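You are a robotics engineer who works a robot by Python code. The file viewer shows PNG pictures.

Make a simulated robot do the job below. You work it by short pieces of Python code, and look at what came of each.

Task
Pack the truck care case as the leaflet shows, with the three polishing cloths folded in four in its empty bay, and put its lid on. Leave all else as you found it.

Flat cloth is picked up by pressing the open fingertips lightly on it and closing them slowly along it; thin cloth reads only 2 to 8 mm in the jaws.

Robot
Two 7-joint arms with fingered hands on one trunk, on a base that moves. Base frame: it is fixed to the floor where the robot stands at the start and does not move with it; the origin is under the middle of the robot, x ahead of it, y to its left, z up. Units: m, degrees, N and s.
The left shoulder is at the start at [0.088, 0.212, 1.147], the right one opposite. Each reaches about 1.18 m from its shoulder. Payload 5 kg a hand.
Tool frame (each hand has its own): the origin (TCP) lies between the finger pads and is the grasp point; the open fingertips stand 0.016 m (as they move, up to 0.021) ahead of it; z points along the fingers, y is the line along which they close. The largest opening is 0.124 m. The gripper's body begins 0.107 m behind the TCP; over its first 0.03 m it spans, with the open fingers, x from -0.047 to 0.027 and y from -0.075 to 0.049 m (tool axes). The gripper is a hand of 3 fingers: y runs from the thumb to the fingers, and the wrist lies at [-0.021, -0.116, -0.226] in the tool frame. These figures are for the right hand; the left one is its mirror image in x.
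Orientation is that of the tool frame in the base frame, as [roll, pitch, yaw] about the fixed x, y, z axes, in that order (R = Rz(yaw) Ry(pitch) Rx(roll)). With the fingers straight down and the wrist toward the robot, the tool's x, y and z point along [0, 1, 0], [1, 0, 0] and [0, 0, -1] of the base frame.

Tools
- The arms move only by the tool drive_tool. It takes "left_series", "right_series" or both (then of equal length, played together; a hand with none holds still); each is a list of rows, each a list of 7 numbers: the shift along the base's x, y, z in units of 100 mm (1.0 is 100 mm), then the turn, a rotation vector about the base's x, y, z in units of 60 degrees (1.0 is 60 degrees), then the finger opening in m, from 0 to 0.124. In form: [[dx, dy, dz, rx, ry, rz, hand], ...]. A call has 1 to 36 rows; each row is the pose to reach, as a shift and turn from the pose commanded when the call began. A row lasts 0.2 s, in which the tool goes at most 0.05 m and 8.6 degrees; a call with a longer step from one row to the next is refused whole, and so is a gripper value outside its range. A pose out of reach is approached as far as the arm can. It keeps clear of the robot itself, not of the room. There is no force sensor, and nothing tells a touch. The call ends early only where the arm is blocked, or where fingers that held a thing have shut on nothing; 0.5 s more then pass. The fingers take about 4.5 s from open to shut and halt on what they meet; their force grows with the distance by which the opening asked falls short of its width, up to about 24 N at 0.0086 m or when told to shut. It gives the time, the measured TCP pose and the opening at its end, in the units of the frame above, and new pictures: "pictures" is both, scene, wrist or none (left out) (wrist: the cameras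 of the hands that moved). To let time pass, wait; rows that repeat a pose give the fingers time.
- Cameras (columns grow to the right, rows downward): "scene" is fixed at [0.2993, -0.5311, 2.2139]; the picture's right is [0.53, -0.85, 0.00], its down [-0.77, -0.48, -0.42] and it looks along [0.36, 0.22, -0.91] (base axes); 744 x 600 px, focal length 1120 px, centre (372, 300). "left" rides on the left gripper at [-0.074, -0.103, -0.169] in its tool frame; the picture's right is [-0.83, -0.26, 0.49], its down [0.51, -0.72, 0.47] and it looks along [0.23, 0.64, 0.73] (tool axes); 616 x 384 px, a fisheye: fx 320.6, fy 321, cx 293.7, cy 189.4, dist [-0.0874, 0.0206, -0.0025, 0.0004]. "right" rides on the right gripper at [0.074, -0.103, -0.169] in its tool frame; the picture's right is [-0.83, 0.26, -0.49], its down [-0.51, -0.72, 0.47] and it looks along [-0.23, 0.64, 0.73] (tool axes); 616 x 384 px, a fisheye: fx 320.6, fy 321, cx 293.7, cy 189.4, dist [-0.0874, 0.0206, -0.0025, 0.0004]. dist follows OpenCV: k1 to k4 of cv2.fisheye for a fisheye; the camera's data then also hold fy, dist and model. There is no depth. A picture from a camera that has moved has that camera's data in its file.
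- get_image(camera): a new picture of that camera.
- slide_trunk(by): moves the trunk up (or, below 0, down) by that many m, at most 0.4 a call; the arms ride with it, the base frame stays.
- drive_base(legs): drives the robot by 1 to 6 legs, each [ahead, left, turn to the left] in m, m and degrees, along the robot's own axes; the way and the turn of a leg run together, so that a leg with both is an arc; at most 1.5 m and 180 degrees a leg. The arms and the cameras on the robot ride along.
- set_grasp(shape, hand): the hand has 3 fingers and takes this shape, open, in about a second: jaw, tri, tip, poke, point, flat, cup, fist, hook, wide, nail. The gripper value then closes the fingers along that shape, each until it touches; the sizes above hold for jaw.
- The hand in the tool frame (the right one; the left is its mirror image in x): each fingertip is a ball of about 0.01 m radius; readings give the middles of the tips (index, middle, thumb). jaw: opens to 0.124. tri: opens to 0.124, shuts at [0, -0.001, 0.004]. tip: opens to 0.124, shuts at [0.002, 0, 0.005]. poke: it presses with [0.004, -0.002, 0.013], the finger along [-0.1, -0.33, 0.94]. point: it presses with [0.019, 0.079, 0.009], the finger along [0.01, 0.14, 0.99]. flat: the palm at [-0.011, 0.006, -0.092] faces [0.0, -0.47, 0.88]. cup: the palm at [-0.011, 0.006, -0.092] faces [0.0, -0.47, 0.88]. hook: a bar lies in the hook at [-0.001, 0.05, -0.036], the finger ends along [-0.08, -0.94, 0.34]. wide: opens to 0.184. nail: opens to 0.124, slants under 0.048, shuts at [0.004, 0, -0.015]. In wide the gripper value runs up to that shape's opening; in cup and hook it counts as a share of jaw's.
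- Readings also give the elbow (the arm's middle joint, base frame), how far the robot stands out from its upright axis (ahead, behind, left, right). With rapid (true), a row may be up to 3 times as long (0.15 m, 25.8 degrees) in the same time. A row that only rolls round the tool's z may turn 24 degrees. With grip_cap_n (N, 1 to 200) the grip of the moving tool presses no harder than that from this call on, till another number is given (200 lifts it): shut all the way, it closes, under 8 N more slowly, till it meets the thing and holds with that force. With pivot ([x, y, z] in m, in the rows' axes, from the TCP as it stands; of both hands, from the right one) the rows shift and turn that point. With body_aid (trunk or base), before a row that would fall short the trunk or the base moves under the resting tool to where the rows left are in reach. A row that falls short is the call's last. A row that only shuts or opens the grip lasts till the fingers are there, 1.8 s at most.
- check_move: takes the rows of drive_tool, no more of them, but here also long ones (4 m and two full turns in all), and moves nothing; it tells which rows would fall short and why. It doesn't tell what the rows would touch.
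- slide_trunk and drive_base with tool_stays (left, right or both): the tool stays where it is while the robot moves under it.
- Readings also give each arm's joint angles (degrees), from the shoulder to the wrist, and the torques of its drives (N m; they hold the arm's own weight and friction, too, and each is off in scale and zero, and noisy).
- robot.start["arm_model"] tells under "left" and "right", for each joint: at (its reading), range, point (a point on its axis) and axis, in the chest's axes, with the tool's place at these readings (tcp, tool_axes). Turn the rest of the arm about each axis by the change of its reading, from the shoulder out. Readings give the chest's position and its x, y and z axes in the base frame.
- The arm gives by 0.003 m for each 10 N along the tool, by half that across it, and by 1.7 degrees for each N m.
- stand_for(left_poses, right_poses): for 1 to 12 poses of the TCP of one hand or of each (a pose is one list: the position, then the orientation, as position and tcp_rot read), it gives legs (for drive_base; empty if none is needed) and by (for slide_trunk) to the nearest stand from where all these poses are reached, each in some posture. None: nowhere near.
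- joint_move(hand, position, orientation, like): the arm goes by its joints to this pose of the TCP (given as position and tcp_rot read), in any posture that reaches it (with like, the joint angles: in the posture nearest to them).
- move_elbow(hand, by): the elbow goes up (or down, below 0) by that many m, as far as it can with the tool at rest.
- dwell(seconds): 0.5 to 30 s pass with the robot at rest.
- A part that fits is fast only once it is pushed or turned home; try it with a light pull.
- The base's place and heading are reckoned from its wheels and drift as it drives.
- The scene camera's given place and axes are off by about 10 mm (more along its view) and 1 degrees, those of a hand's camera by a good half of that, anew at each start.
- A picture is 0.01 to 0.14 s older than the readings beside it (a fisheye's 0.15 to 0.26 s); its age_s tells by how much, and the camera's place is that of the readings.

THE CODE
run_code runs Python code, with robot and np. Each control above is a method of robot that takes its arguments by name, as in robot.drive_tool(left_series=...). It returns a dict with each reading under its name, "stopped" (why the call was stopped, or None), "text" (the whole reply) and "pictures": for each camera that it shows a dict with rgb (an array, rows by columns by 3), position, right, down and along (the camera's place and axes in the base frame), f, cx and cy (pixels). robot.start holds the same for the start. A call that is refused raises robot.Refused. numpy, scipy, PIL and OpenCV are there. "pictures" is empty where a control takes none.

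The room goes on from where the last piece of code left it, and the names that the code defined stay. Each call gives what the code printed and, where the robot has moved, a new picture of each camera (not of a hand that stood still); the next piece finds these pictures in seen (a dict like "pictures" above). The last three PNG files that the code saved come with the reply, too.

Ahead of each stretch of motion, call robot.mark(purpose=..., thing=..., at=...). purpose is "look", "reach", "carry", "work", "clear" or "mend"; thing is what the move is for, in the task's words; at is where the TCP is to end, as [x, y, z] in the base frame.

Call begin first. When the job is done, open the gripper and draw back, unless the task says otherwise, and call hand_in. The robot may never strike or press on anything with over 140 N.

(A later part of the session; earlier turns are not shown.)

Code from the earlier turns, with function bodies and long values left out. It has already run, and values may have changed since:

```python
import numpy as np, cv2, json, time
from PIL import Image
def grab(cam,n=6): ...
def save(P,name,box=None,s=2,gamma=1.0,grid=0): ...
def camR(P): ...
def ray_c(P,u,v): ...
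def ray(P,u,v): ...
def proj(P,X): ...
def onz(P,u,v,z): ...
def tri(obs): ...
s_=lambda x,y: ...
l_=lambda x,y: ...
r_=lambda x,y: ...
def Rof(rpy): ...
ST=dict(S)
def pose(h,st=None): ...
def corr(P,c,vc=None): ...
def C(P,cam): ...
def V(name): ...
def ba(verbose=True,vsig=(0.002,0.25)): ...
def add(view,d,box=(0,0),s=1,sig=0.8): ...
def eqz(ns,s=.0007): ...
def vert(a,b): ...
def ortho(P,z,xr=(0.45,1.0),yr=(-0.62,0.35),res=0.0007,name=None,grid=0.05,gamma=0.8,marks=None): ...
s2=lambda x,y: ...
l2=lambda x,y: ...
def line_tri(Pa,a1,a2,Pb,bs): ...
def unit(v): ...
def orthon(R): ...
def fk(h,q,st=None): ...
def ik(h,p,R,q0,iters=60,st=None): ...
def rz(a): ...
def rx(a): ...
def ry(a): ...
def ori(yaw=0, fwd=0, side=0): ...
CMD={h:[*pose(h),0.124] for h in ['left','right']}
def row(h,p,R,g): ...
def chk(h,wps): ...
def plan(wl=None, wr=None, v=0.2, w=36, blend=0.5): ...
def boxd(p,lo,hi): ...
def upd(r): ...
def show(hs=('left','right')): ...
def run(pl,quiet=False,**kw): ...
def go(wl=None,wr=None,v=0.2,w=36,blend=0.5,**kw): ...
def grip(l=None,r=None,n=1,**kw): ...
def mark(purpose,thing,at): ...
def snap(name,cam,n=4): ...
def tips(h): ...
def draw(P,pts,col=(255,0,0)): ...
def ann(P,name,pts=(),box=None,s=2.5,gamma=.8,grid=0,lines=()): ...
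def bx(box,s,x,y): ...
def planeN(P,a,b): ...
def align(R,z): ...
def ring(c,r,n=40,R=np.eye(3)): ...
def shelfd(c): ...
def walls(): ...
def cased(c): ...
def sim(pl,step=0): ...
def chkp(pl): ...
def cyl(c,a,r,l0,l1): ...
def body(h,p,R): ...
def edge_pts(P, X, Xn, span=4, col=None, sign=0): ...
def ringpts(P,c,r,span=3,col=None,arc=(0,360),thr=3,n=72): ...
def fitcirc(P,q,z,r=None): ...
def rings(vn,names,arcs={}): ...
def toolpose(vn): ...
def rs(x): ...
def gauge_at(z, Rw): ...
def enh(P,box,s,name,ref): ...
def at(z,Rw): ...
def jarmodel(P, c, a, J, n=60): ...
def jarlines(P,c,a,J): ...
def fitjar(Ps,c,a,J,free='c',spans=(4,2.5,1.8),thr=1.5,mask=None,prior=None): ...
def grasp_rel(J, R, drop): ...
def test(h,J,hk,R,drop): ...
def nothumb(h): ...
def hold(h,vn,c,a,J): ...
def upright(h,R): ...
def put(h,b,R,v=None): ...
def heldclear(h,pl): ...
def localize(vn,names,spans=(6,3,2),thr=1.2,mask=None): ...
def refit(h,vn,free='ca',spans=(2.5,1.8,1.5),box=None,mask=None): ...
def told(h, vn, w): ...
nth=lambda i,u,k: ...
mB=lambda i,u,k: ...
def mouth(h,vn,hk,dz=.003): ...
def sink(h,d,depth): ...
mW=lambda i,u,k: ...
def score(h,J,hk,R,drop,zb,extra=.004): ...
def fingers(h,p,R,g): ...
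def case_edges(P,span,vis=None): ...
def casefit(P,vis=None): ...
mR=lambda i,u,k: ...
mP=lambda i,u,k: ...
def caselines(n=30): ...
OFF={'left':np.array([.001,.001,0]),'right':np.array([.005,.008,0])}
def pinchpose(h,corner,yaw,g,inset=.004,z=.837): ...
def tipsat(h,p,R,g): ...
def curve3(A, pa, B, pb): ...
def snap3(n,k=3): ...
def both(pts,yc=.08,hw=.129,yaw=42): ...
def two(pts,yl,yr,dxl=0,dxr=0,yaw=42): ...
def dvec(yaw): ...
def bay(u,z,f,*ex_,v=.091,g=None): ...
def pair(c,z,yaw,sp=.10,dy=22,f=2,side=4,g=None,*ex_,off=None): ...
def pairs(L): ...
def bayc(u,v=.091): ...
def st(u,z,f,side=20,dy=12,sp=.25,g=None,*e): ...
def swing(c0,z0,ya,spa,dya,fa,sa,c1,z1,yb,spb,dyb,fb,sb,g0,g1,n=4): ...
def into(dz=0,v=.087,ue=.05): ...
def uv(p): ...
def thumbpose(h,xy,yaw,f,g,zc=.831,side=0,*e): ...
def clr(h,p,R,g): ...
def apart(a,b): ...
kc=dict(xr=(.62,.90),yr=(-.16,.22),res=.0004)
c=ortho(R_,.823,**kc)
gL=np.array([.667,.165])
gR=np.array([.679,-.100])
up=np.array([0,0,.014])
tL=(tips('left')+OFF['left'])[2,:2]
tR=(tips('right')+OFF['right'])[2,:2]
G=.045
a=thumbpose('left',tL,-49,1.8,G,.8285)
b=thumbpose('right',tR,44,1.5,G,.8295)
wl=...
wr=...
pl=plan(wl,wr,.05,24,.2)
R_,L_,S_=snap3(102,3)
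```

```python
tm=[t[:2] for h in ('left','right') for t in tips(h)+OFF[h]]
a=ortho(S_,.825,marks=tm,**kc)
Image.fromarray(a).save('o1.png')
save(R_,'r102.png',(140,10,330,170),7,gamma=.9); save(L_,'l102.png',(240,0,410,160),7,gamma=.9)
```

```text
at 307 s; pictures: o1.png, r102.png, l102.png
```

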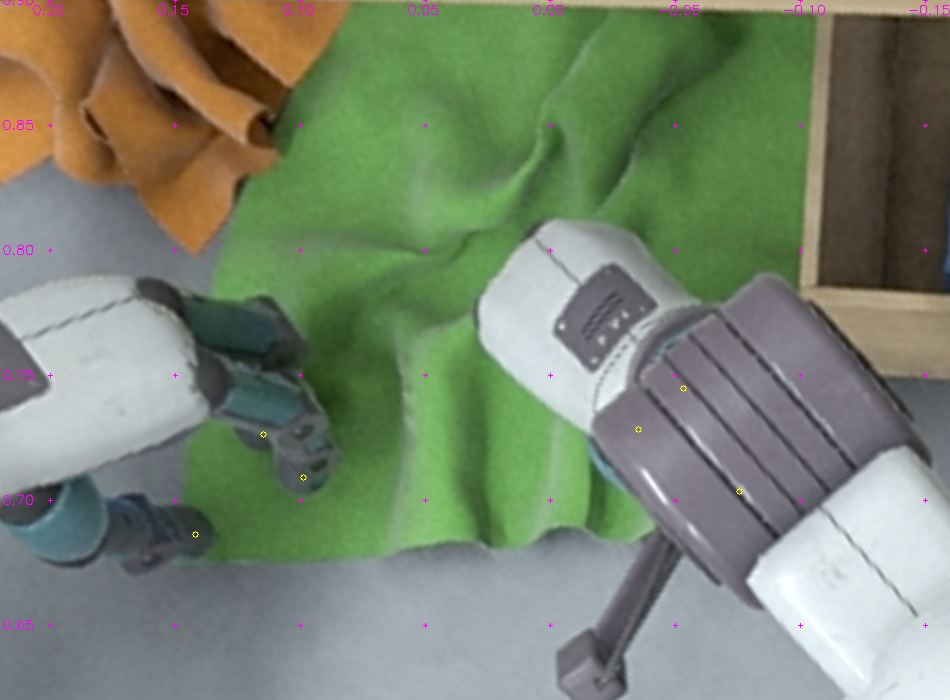

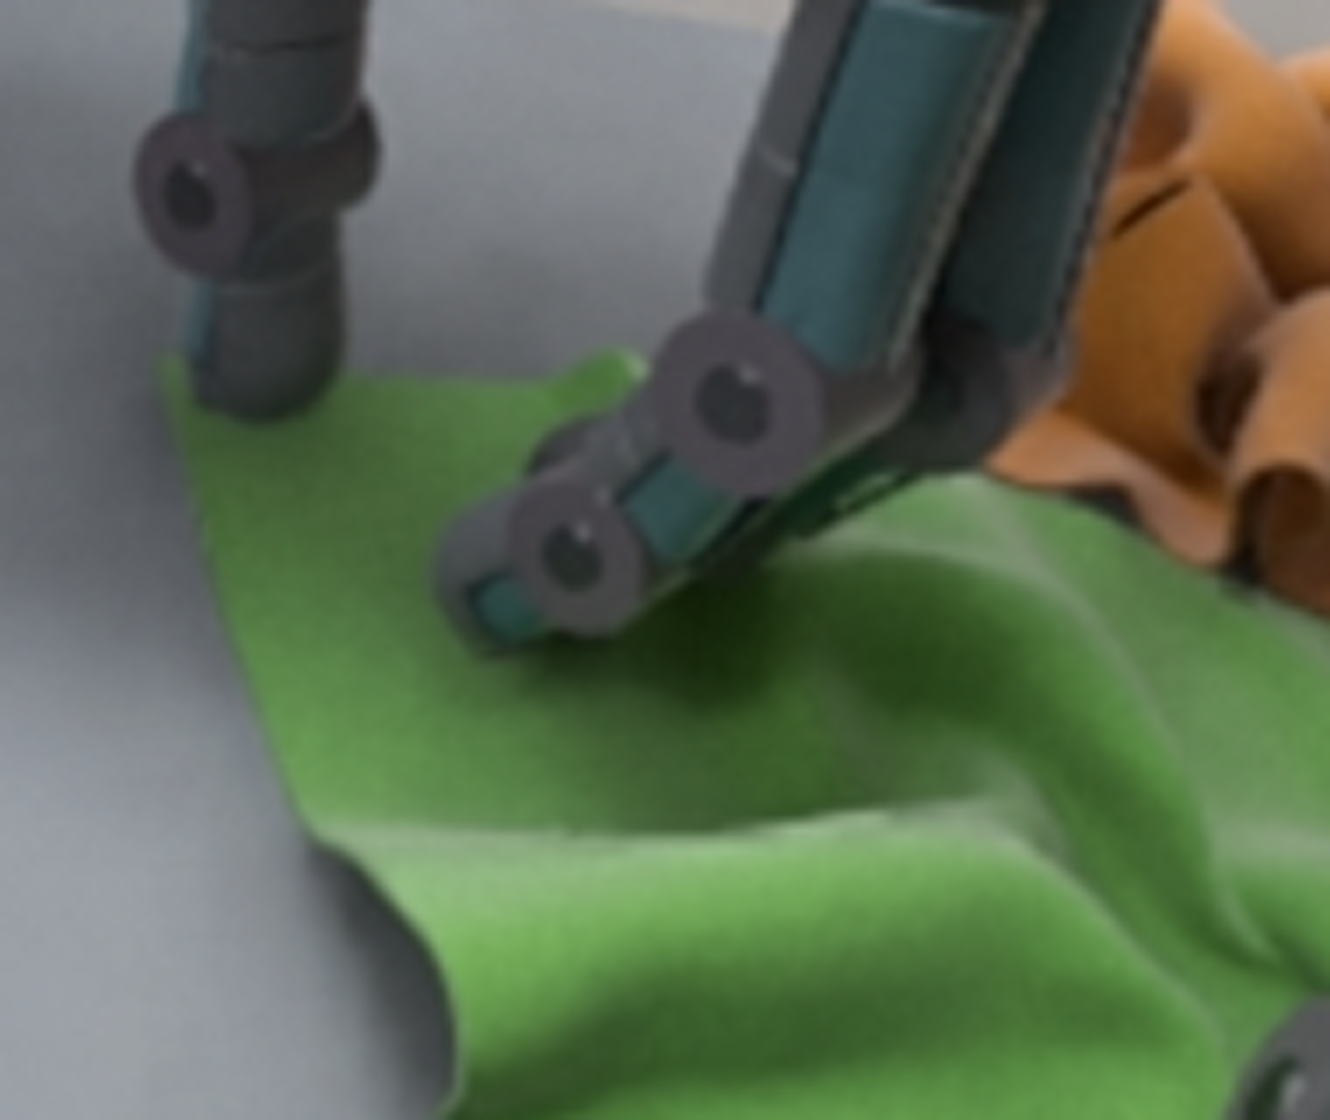

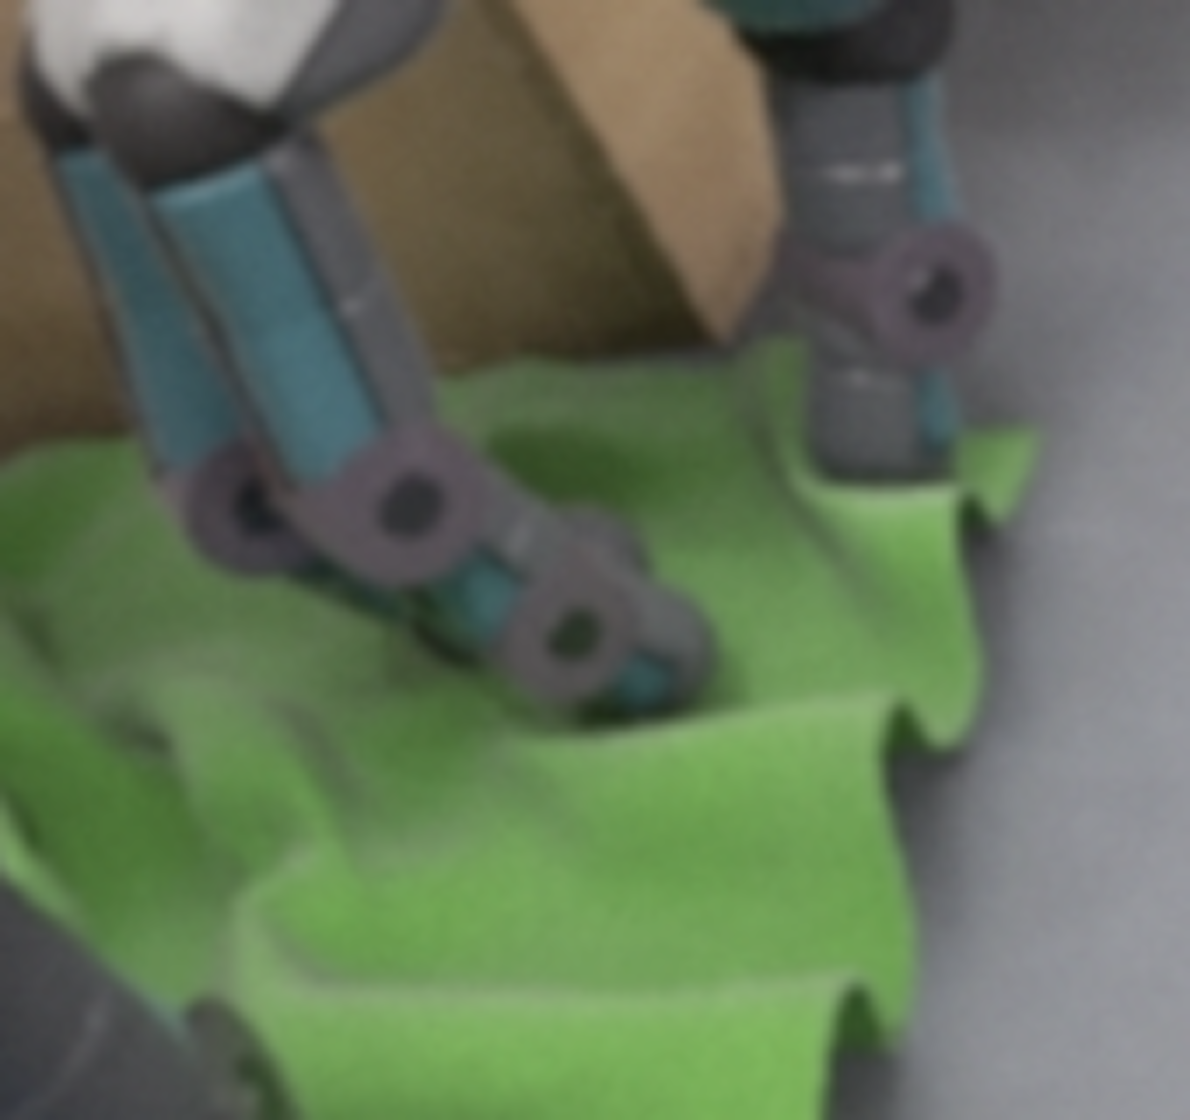

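```python
tL=(tips('left')+OFF['left'])[2,:2]-dvec(-49)[:2]*.008; tR=(tips('right')+OFF['right'])[2,:2]-dvec(44)[:2]*.010
def tp(h,t,yaw,G,g,D,zc,*e):
    f=np.degrees(np.arcsin((D+.001)/(g+.021)))
    return thumbpose(h,t+dvec(yaw)[:2]*(G-g)/2,yaw,f,g,zc,0,*e)
GL,GR=.054,.048
wl=[tp('left',tL+dvec(-49)[:2]*.006,-49,.03,.03,.005,.8305,.05,.3),tp('left',tL,-49,GL,GL,.006,.8305,.05,1.0),tp('left',tL,-49,GL,GL,-.001,.830,.05,.5),tp('left',tL,-49,GL,.032,-.0035,.8305,.05,1.5)]
wr=[tp('right',tR+dvec(44)[:2]*.008,44,.03,.03,.005,.832,.05,.3),tp('right',tR,44,GR,GR,.006,.832,.05,1.0),tp('right',tR,44,GR,GR,-.002,.8315,.05,.5),tp('right',tR,44,GR,.030,-.004,.832,.05,1.5)]
pl=plan(wl,wr,.05,24,.2)
run(pl,grip_cap_n=15)
R_,L_,S_=snap3(103,3)
print(ST['left_fingertips'],ST['right_fingertips']); print(tips('left')+OFF['left'],tips('right')+OFF['right'])
save(L_,'l103.png',gamma=.8);save(R_,'r103.png',gamma=.8)
```

```text
t 311.1 chest [-0.0822, 0.0505, 1.1638]
left pos [0.7052 0.1187 0.8369] dev mm [ 0.1 -0.   3.7] deg [-0.5 -0.5 -0. ] grip 0.0311 q [121.4, 37.0, -98.4, 86.0, 89.3, -45.7, 0.4] elbow [0.34, 0.5209, 1.1378] tau [37.23, 0.05, 19.18, -1.28, -0.09, 0.7, -0.16]
right pos [ 0.7214 -0.0646  0.8375] dev mm [0.5 1.3 3. ] deg [ 0.4 -0.3  0.1] grip 0.0267 q [97.0, 35.1, -59.5, 84.0, 69.4, -67.7, -3.5] elbow [0.3112, -0.4119, 0.991] tau [45.09, 6.65, 17.82, 3.43, -0.1, 0.31, -0.47]
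[[-0.011, 0.0242, 0.0038], [0.0117, 0.0249, 0.0053], [0.0004, -0.0267, 0.0042]] [[0.0118, 0.02, 0.0026], [-0.0119, 0.0212, 0.0037], [0.0013, -0.0172, 0.0022]]
[[0.7137 0.0943 0.8323]
 [0.7312 0.1087 0.8307]
 [0.6889 0.1402 0.8336]] [[ 0.7277 -0.035   0.8339]
 [ 0.745  -0.0512  0.8327]
 [ 0.7083 -0.0684  0.8362]]
at 311 s; pictures: scene, right, left, l103.png, r103.png
```

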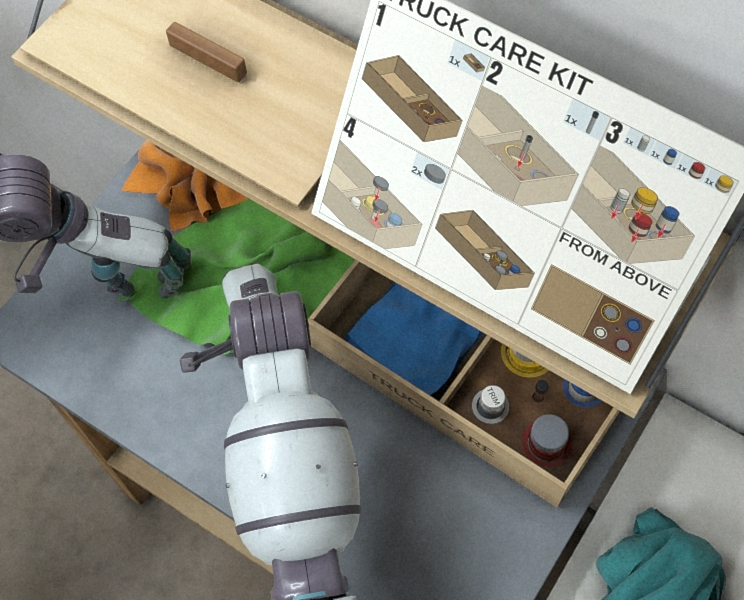

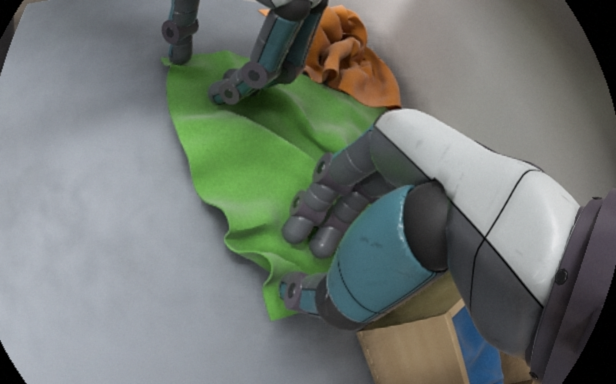

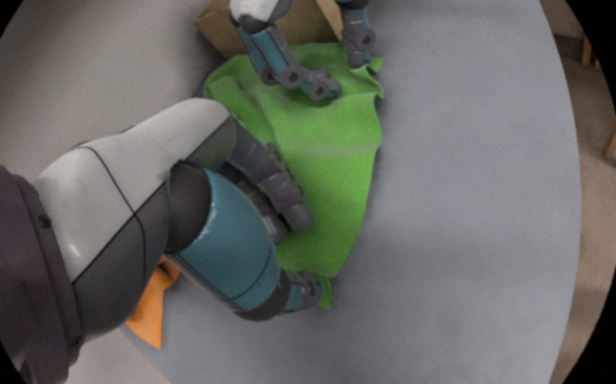

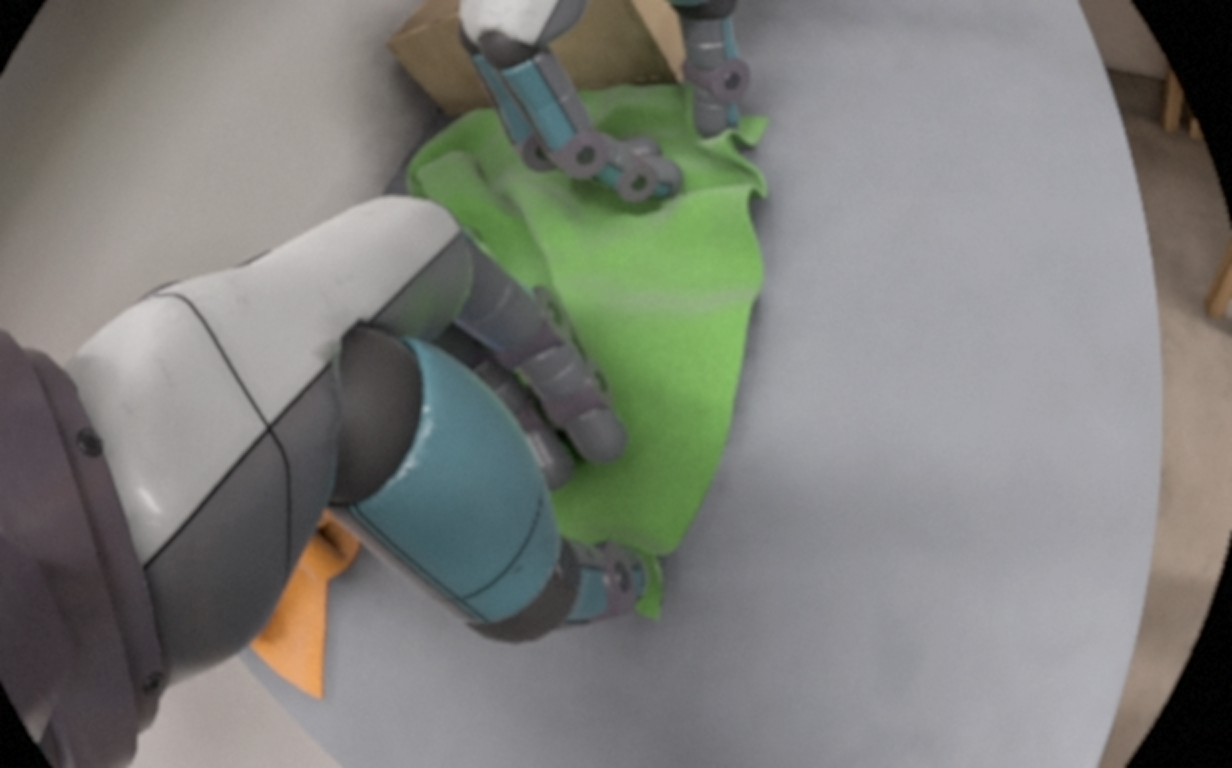

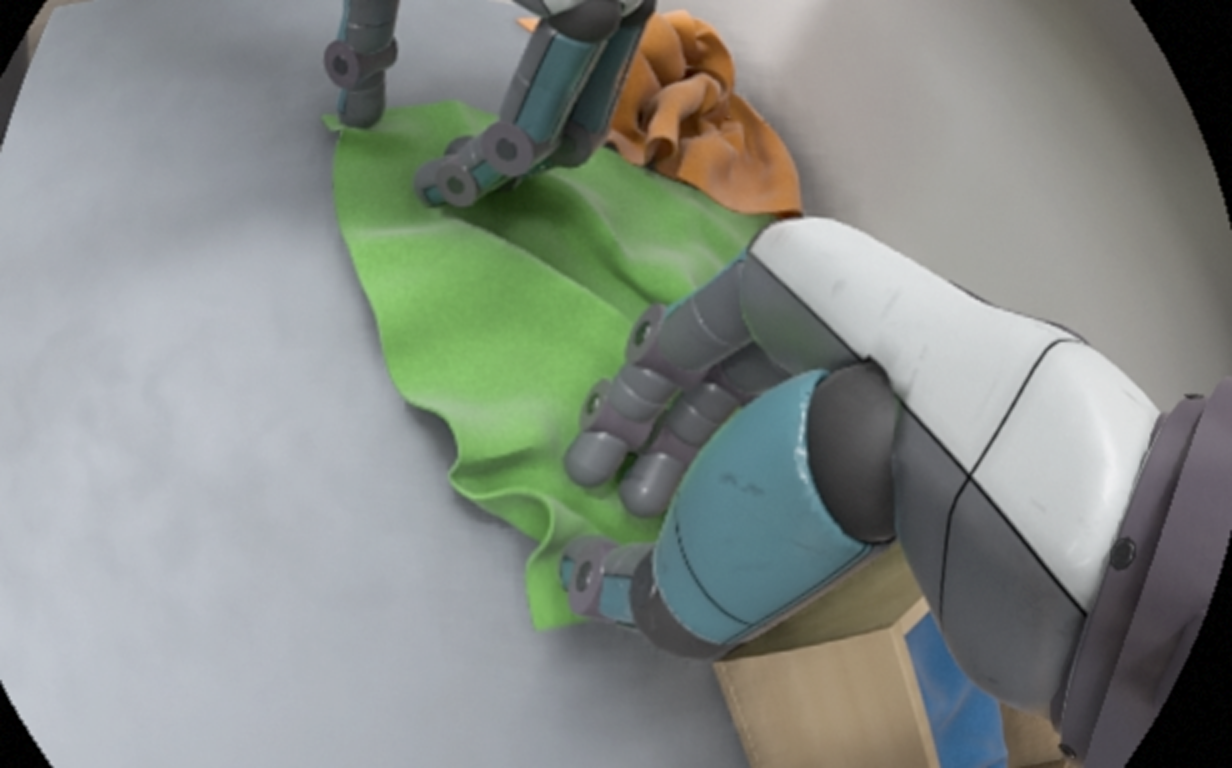

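```python
wl=[tp('left',tL,-49,GL,.012,-.003,.8305,.05,1.3),thumbpose('left',tL+dvec(-49)[:2]*GL/2,-49,-3.5,0,.8305,0,.05,.9)]
wr=[tp('right',tR,44,GR,.012,-.003,.832,.05,1.3),thumbpose('right',tR+dvec(44)[:2]*GR/2,44,-3.5,0,.832,0,.05,.9)]
pl=plan(wl,wr,.05,24,.2)
run(pl,grip_cap_n=15)
R_,L_,S_=snap3(104,3)
print(ST['left_fingertips'],ST['right_fingertips']); print(tips('left')+OFF['left'],tips('right')+OFF['right'])
save(L_,'l104.png',gamma=.8);save(R_,'r104.png',gamma=.8)
```

```text
t 314.6 chest [-0.0817, 0.0502, 1.1638]
left pos [0.7062 0.1176 0.836 ] dev mm [ 1.1 -1.1  2.1] deg [-0.2 -0.2  0.1] grip 0.0062 q [121.6, 36.3, -98.6, 85.3, 89.6, -46.8, 0.5] elbow [0.343, 0.516, 1.139] tau [37.95, 3.12, 19.01, -0.84, -0.26, 0.31, -0.37]
right pos [ 0.7214 -0.0642  0.8374] dev mm [0.4 1.7 2. ] deg [ 0.5 -0.2  0.1] grip 0.0034 q [97.1, 35.0, -59.6, 83.9, 69.4, -67.9, -3.4] elbow [0.3119, -0.4111, 0.9921] tau [45.82, 8.06, 18.99, 3.15, -0.34, 0.57, -0.59]
[[-0.0118, 0.0103, 0.0025], [0.0131, 0.0085, 0.0032], [-0.001, -0.0016, 0.0002]] [[0.012, 0.0105, 0.0036], [-0.0126, 0.0073, 0.0026], [0.0016, -0.0016, 0.0006]]
[[0.705  0.1032 0.8329]
 [0.7225 0.121  0.8323]
 [0.7054 0.1192 0.8359]] [[ 0.7207 -0.0411  0.8333]
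 [ 0.7355 -0.061   0.8344]
 [ 0.7194 -0.0569  0.8369]]
at 315 s; pictures: scene, right, left, l104.png, r104.png
```

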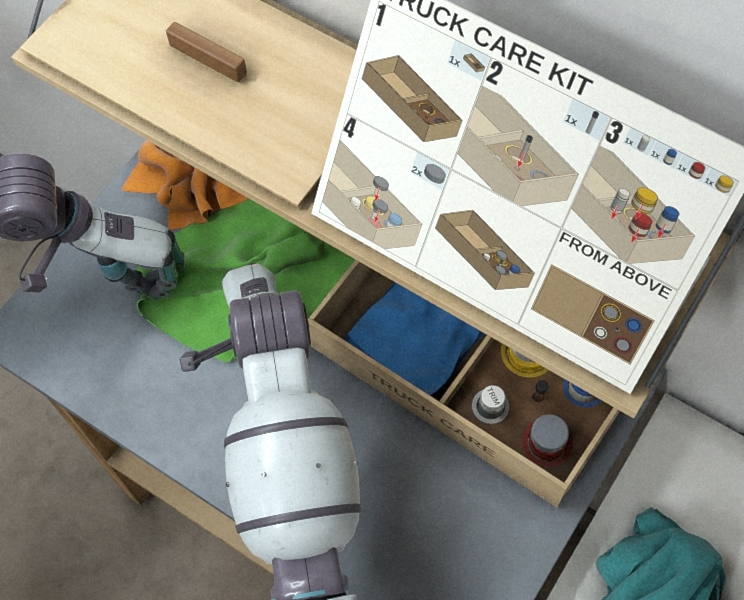

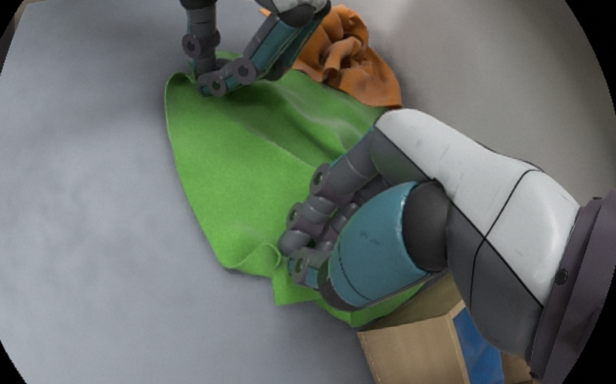

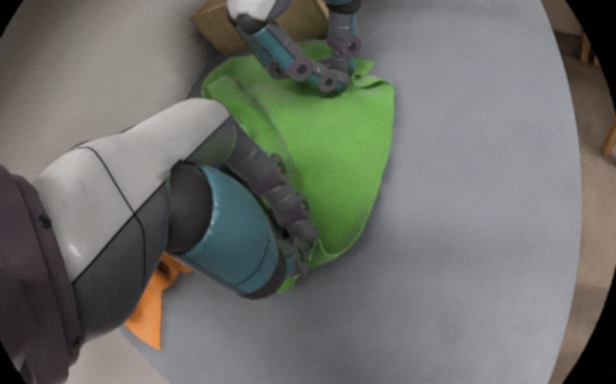

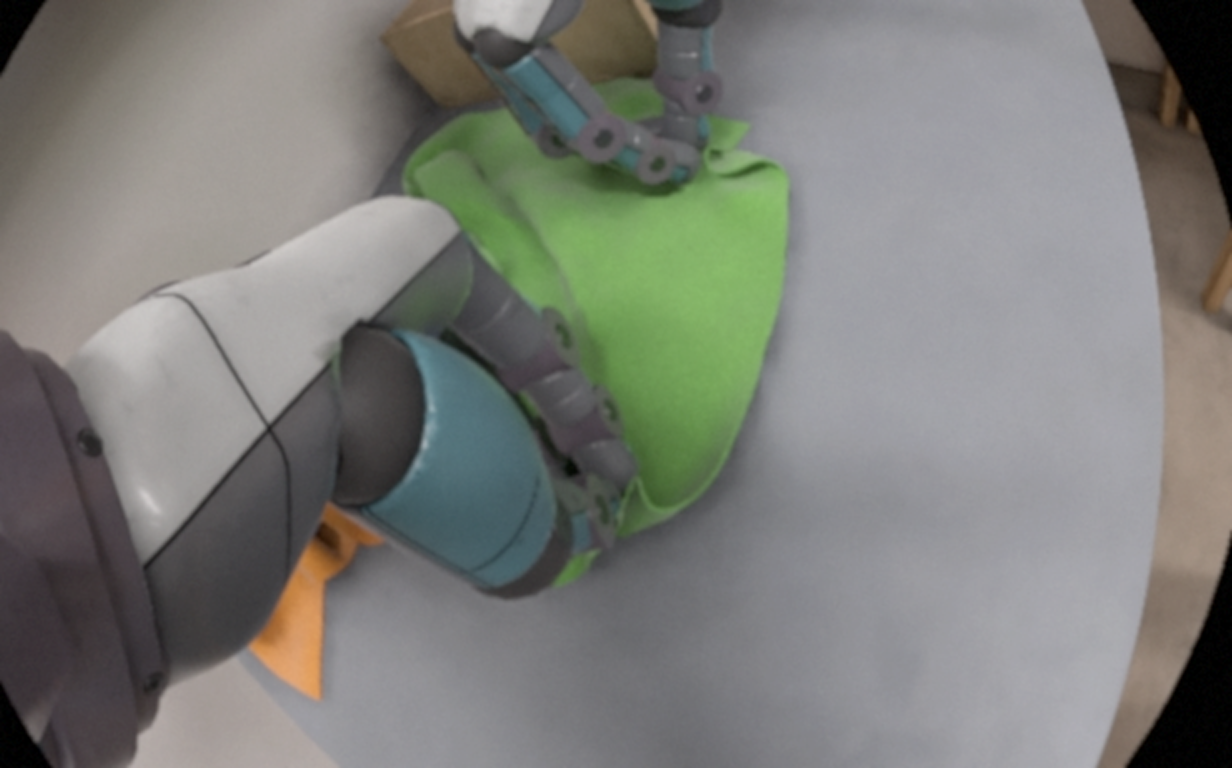

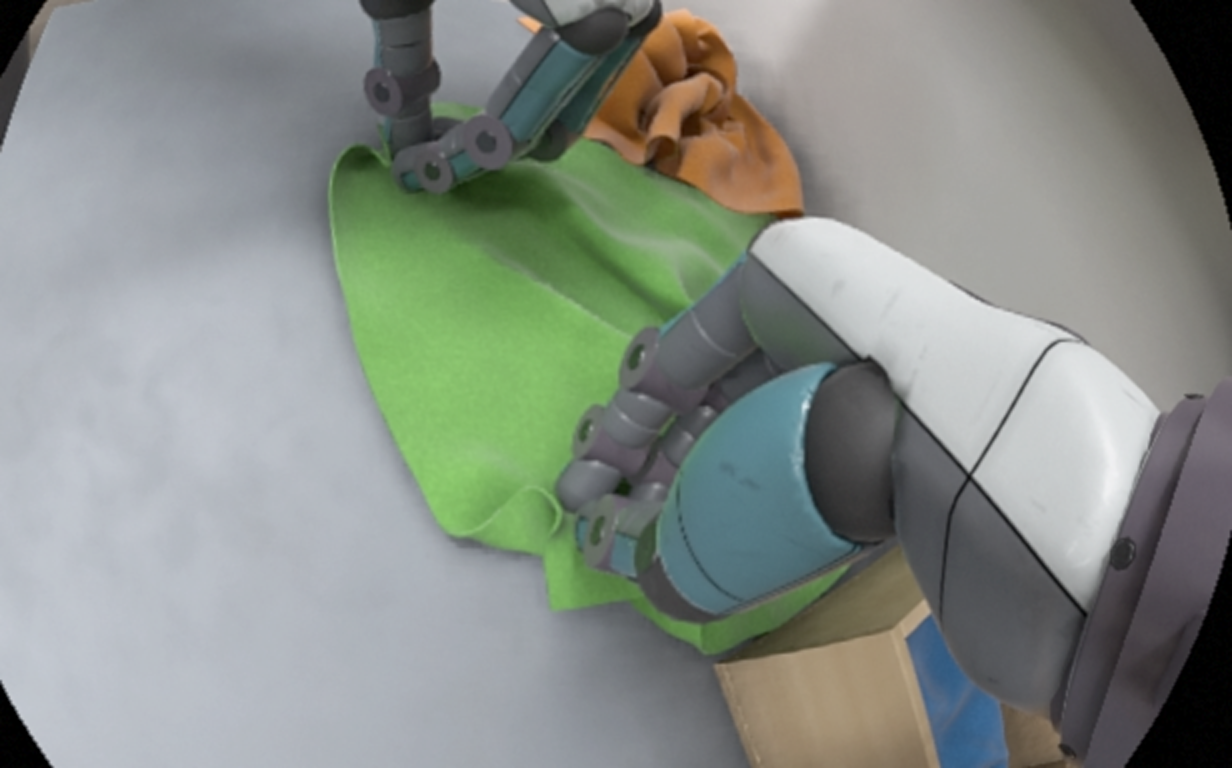

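```python
wl=[(CMD['left'][0]+[-.006,.004,.035],ori(-48,0),0,.05)]; wr=[(CMD['right'][0]+[-.006,-.004,.035],ori(44,0),0,.05)]
mark('work','green polishing cloth',wr[-1][0])
try: run(plan(wl,wr,.05,24,.2),grip_cap_n=15)
except RuntimeError as e: print(e)
R_,L_,S_=snap3(105,3)
print(ST['left_fingertips'],ST['right_fingertips']); print(tips('left')+OFF['left'],tips('right')+OFF['right'])
save(L_,'l105.png',gamma=.8);save(R_,'r105.png',gamma=.8)
```

```text
STOPPED stopped in row 5 (left hand): the held thing left the tool; the commanded pose is now the measured one time: 316.1
left_position: [0.6996, 0.1225, 0.8687]
left_tcp_rot: [-179.9, 0.0, 41.8]
left_grip_width: 0.0
left_shape: tri
left_fingertips: [[-0.0118, 0.0067, 0.006], [0.0117, 0.0049, 0.005], [-0.0012, -0.0062, 0.003]]
left_joint angles: [123.4, 39.2, -97.8, 89.3, 88.9, -45.6, 2.7]
left_joint torques: [41.03, -1.1, 23.96, -2.61, 0.08, 1.0, -0.27]
left_elbow: [0.33, 0.5362, 1.1509]
right_position: [0.7158, -0.0703, 0.8694]
right_tcp_rot: [-179.8, 0.0, 134.1]
right_grip_width: 0.0
right_shape: tri
right_fingertips: [[0.013, 0.0075, 0.0056], [-0.0114, 0.005, 0.0062], [0.0009, -0.0069, 0.004]]
right_joint angles: [97.3, 37.1, -57.6, 87.5, 70.1, -67.7, -2.5]
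right_joint torques: [48.75, 5.87, 21.86, 4.48, 0.21, 1.42, -0.31]
right_elbow: [0.304, -0.4271, 0.998]
left joints allow a turn about the tool's z of: [160.0, -180.0]
right joints allow a turn about the tool's z of: [180.0, -150.0]
trunk travel left (down, up): [-0.345, 0.218]
robot x, y, heading: [-0.1523, 0.0519, 0.1]
stands out: [0.92, 0.28, 0.57, 0.57]
chest position: [-0.0807, 0.0503, 1.1634]
chest axes: [[0.8404, -0.002, -0.5419], [0.0024, 1.0, 0.0001], [0.5419, -0.0014, 0.8404]]
stopped in row 5 (left hand): the held thing left the tool; the commanded pose is now the measured one
left pos [0.6996 0.1225 0.8687] dev mm [ 0.5 -0.2 -0.2] deg [ 0.1  0.1 -0.2] grip 0.0 q [123.4, 39.2, -97.8, 89.3, 88.9, -45.6, 2.7] elbow [0.33, 0.5362, 1.1509] tau [41.03, -1.1, 23.96, -2.61, 0.08, 1.0, -0.27]
right pos [ 0.7158 -0.0703  0.8694] dev mm [ 0.8 -0.4 -1. ] deg [-0.1  0.1  0.1] grip 0.0 q [97.3, 37.1, -57.6, 87.5, 70.1, -67.7, -2.5] elbow [0.304, -0.4271, 0.998] tau [48.75, 5.87, 21.86, 4.48, 0.21, 1.42, -0.31]
stopped
[[-0.0118, 0.0067, 0.006], [0.0117, 0.0049, 0.005], [-0.0012, -0.0062, 0.003]] [[0.013, 0.0075, 0.0056], [-0.0114, 0.005, 0.0062], [0.0009, -0.0069, 0.004]]
[[0.6963 0.1106 0.8627]
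 [0.7126 0.1277 0.8637]
 [0.6956 0.1273 0.8657]] [[ 0.7124 -0.0484  0.8638]
 [ 0.7275 -0.0677  0.8632]
 [ 0.7104 -0.0672  0.8654]]
at 317 s; pictures: scene, right, left, l105.png, r105.png
```

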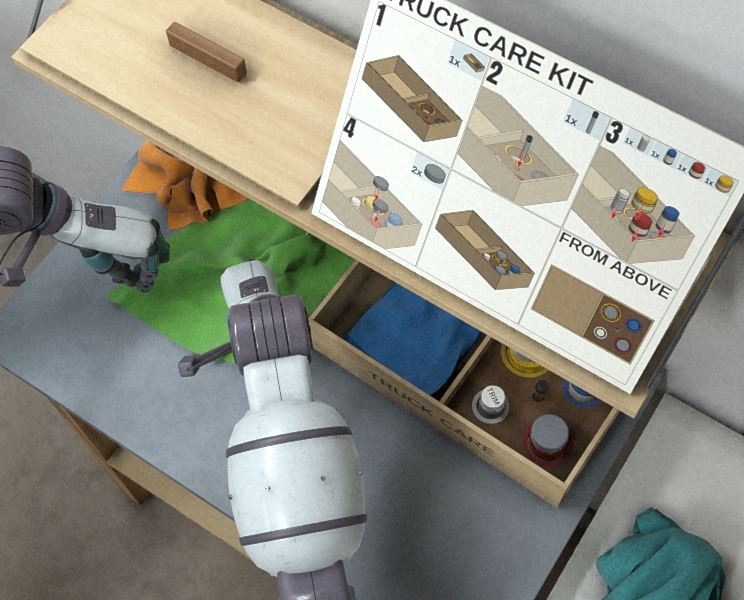

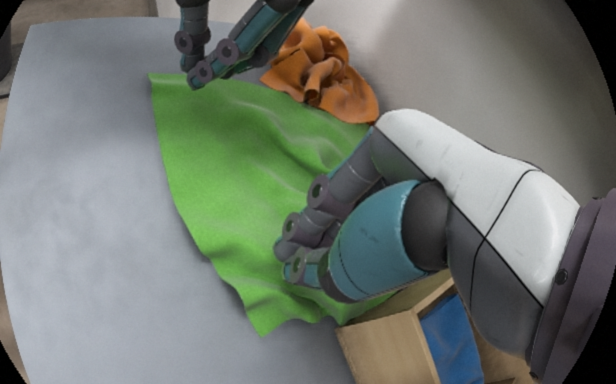

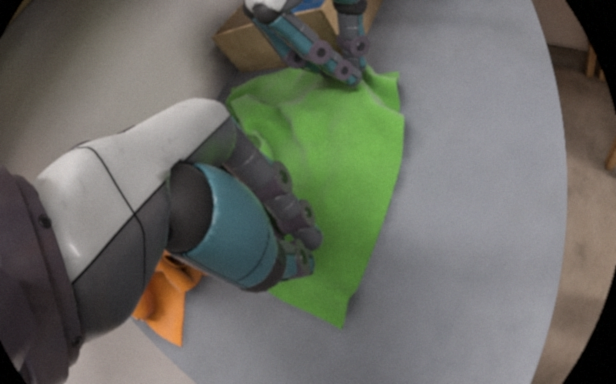

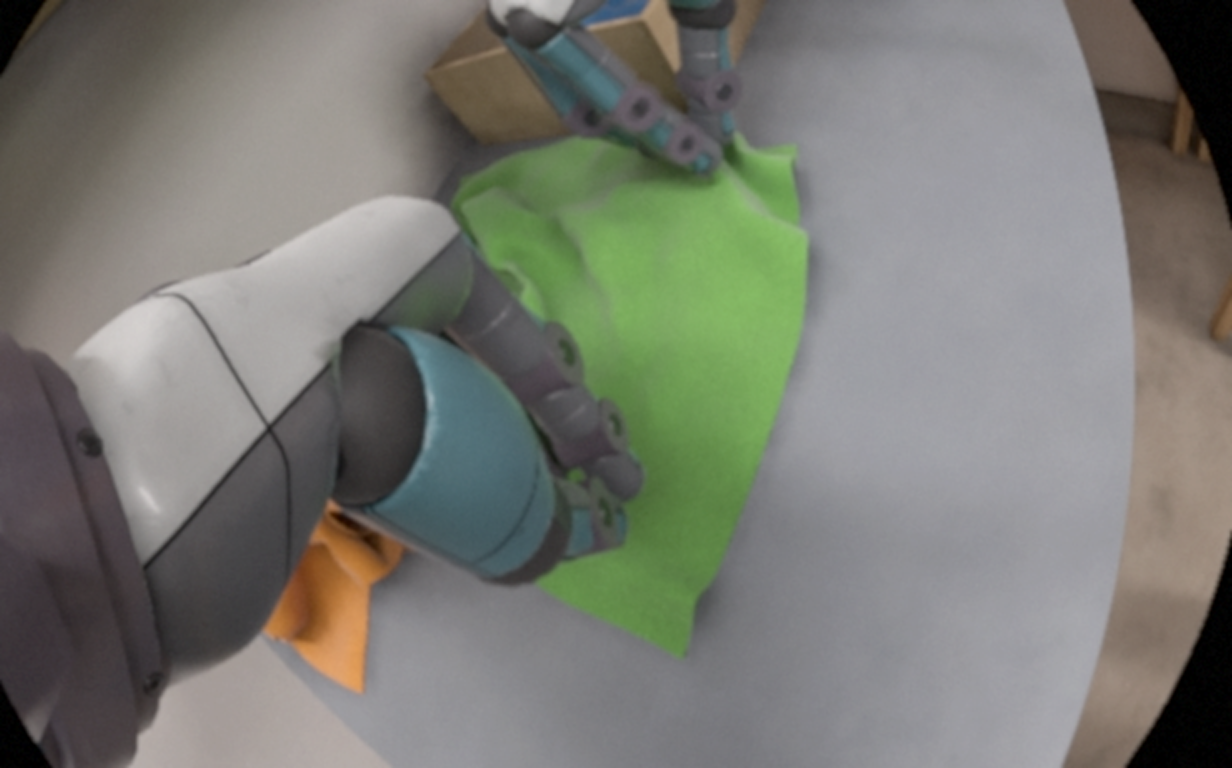

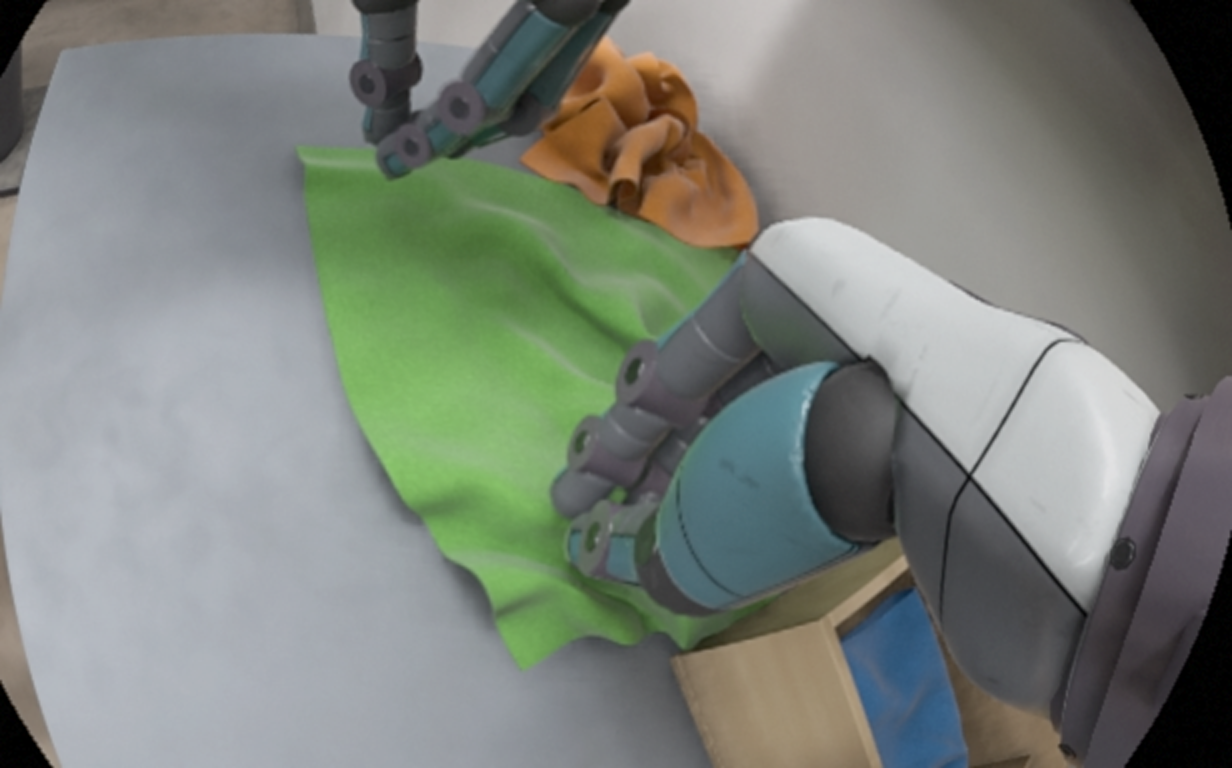

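```python
print(tri([(L_,343,329),(R_,148.5,73),(S_,107,297)])); print(tri([(L_,398.5,72),(R_,262,335)]))
kc=dict(xr=(.60,.88),yr=(-.16,.22),res=.0004)
a=ortho(S_,.823,**kc); b=ortho(L_,.823,**kc); c=ortho(R_,.823,**kc)
Image.fromarray(a).save('o1.png');Image.fromarray(b).save('o2.png');Image.fromarray(c).save('o3.png')
```

```text
(array([0.6679, 0.1616, 0.8196]), [array([-1.1, -0.9]), array([-1.3,  0.9]), array([-0.4, -0.5])])
(array([ 0.6882, -0.1007,  0.8203]), [array([0.2, 0.1]), array([ 0.3, -0.1])])
at 317 s; pictures: o1.png, o2.png, o3.png
```

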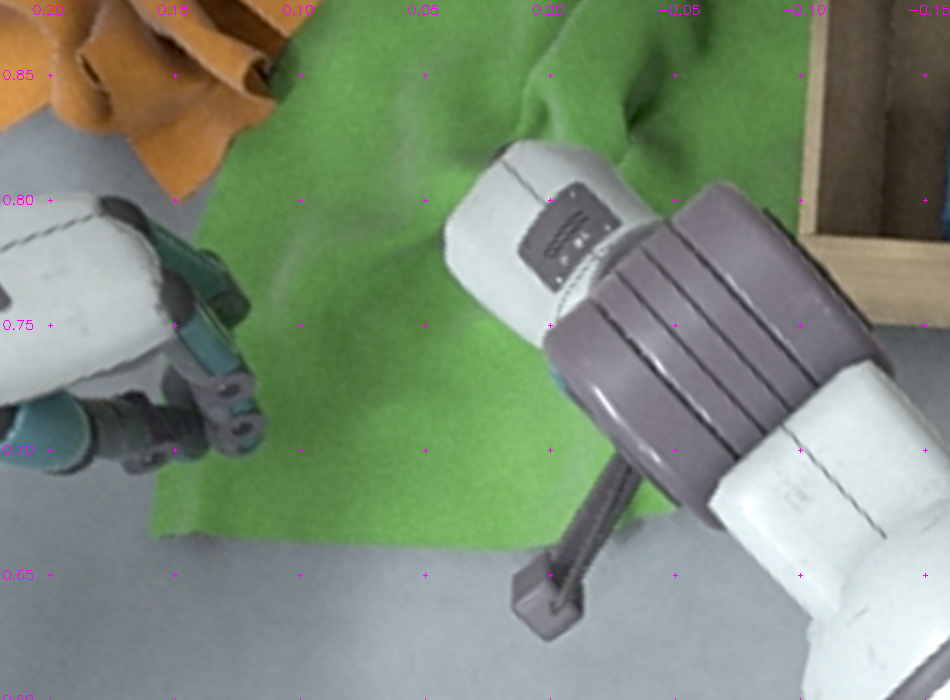

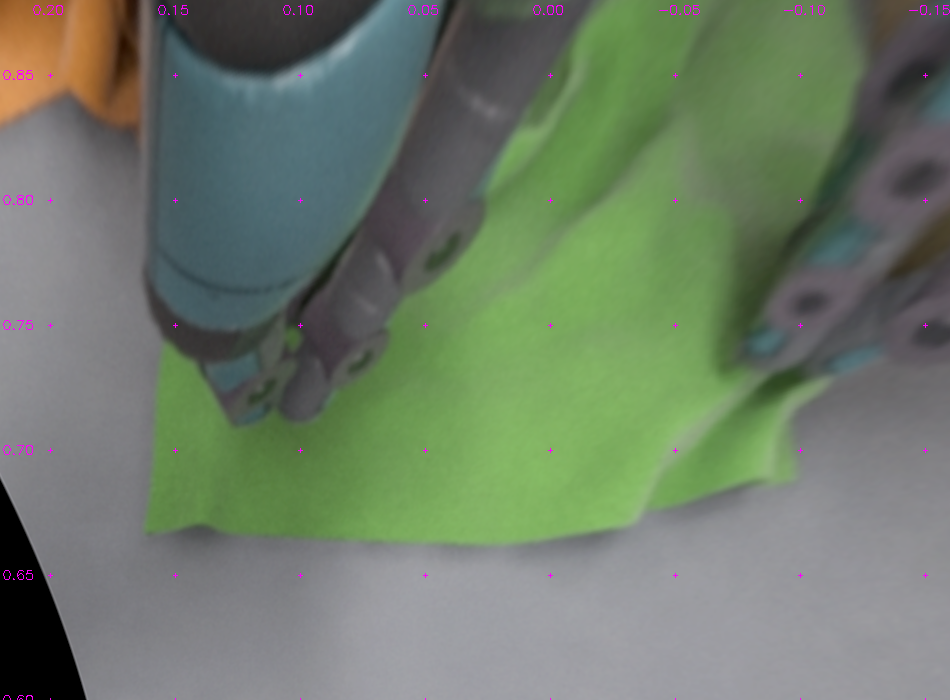

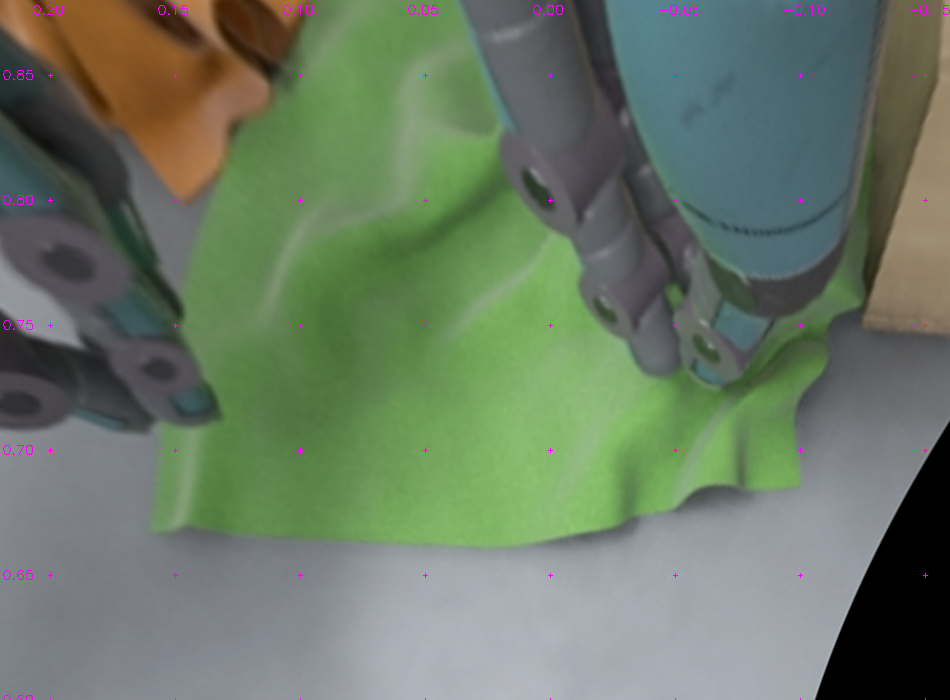

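```python
gL=np.array([.667,.161]); gR=np.array([.687,-.100]); GL,GR=.064,.054
tL=gL+.009*dvec(-48)[:2]; tR=gR+.009*dvec(47)[:2]
wl=[tp('left',tL,-48,GL,GL,-.0005,.852,.05,2.3),tp('left',tL,-48,GL,GL,-.0005,.8338,.03,.6),tp('left',tL,-48,GL,GL,-.0005,.8338,.03,.2),tp('left',tL,-48,GL,.038,-.0005,.8338,.05,1.8)]
wr=[tp('right',tR,47,GR,GR,-.0015,.853,.05,2.3),tp('right',tR,47,GR,GR,-.0015,.835,.03,.6),tp('right',tR,47,GR,GR,-.0015,.835,.03,.2),tp('right',tR,47,GR,.032,-.0015,.835,.05,1.8)]
pl=plan(wl,wr,.05,24,.2); sim(pl)
mark('mend','green polishing cloth',wr[-1][0]); run(pl,grip_cap_n=15)
R_,L_,S_=snap3(106,3)
print(ST['left_fingertips'],ST['right_fingertips']); print(tips('left')+OFF['left'],tips('right')+OFF['right'])
save(L_,'l106.png',gamma=.8);save(R_,'r106.png',gamma=.8)
```

```text
left 26 rows; clear shelf 0.084 case 0.209 fingers-case 0.189 table 0.073; ik err 0.0002; max dq 0 [121.  39. -99.  89.  87. -43.   3.]
right 26 rows; clear shelf 0.067 case 0.031 fingers-case 0.036 table 0.073; ik err 0.0002; max dq 0 [ 96.  37. -58.  85.  72. -66.  -8.]
 hands apart: min 0.077 at row 11, end 0.087
t 324.1 chest [-0.0807, 0.0504, 1.1634]
left pos [0.7003 0.1219 0.8384] dev mm [-0.1  0.1  0.4] deg [-0.   0.1 -0.2] grip 0.037 q [120.8, 39.0, -97.8, 88.6, 87.2, -43.5, 2.6] elbow [0.3308, 0.535, 1.1341] tau [40.03, 0.71, 23.69, -1.27, -0.03, 1.17, -0.48]
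right pos [ 0.7187 -0.0734  0.8389] dev mm [ 0.2 -0.1  0.2] deg [ 0.2 -0.2  0.1] grip 0.0293 q [95.4, 36.6, -57.5, 85.2, 71.5, -65.9, -8.1] elbow [0.301, -0.4232, 0.9851] tau [48.54, 6.72, 21.53, 5.14, 0.22, 1.51, -0.28]
[[-0.0123, 0.0279, 0.0056], [0.0125, 0.0284, 0.0052], [0.0008, -0.0294, 0.0031]] [[0.0125, 0.0245, 0.0039], [-0.0114, 0.0229, 0.0047], [-0.0002, -0.0219, 0.0031]]
[[0.7107 0.0939 0.833 ]
 [0.7296 0.11   0.8334]
 [0.6823 0.1453 0.8351]] [[ 0.7264 -0.0396  0.8349]
 [ 0.7429 -0.0571  0.8341]
 [ 0.7042 -0.0823  0.8359]]
at 324 s; pictures: scene, right, left, l106.png, r106.png
```

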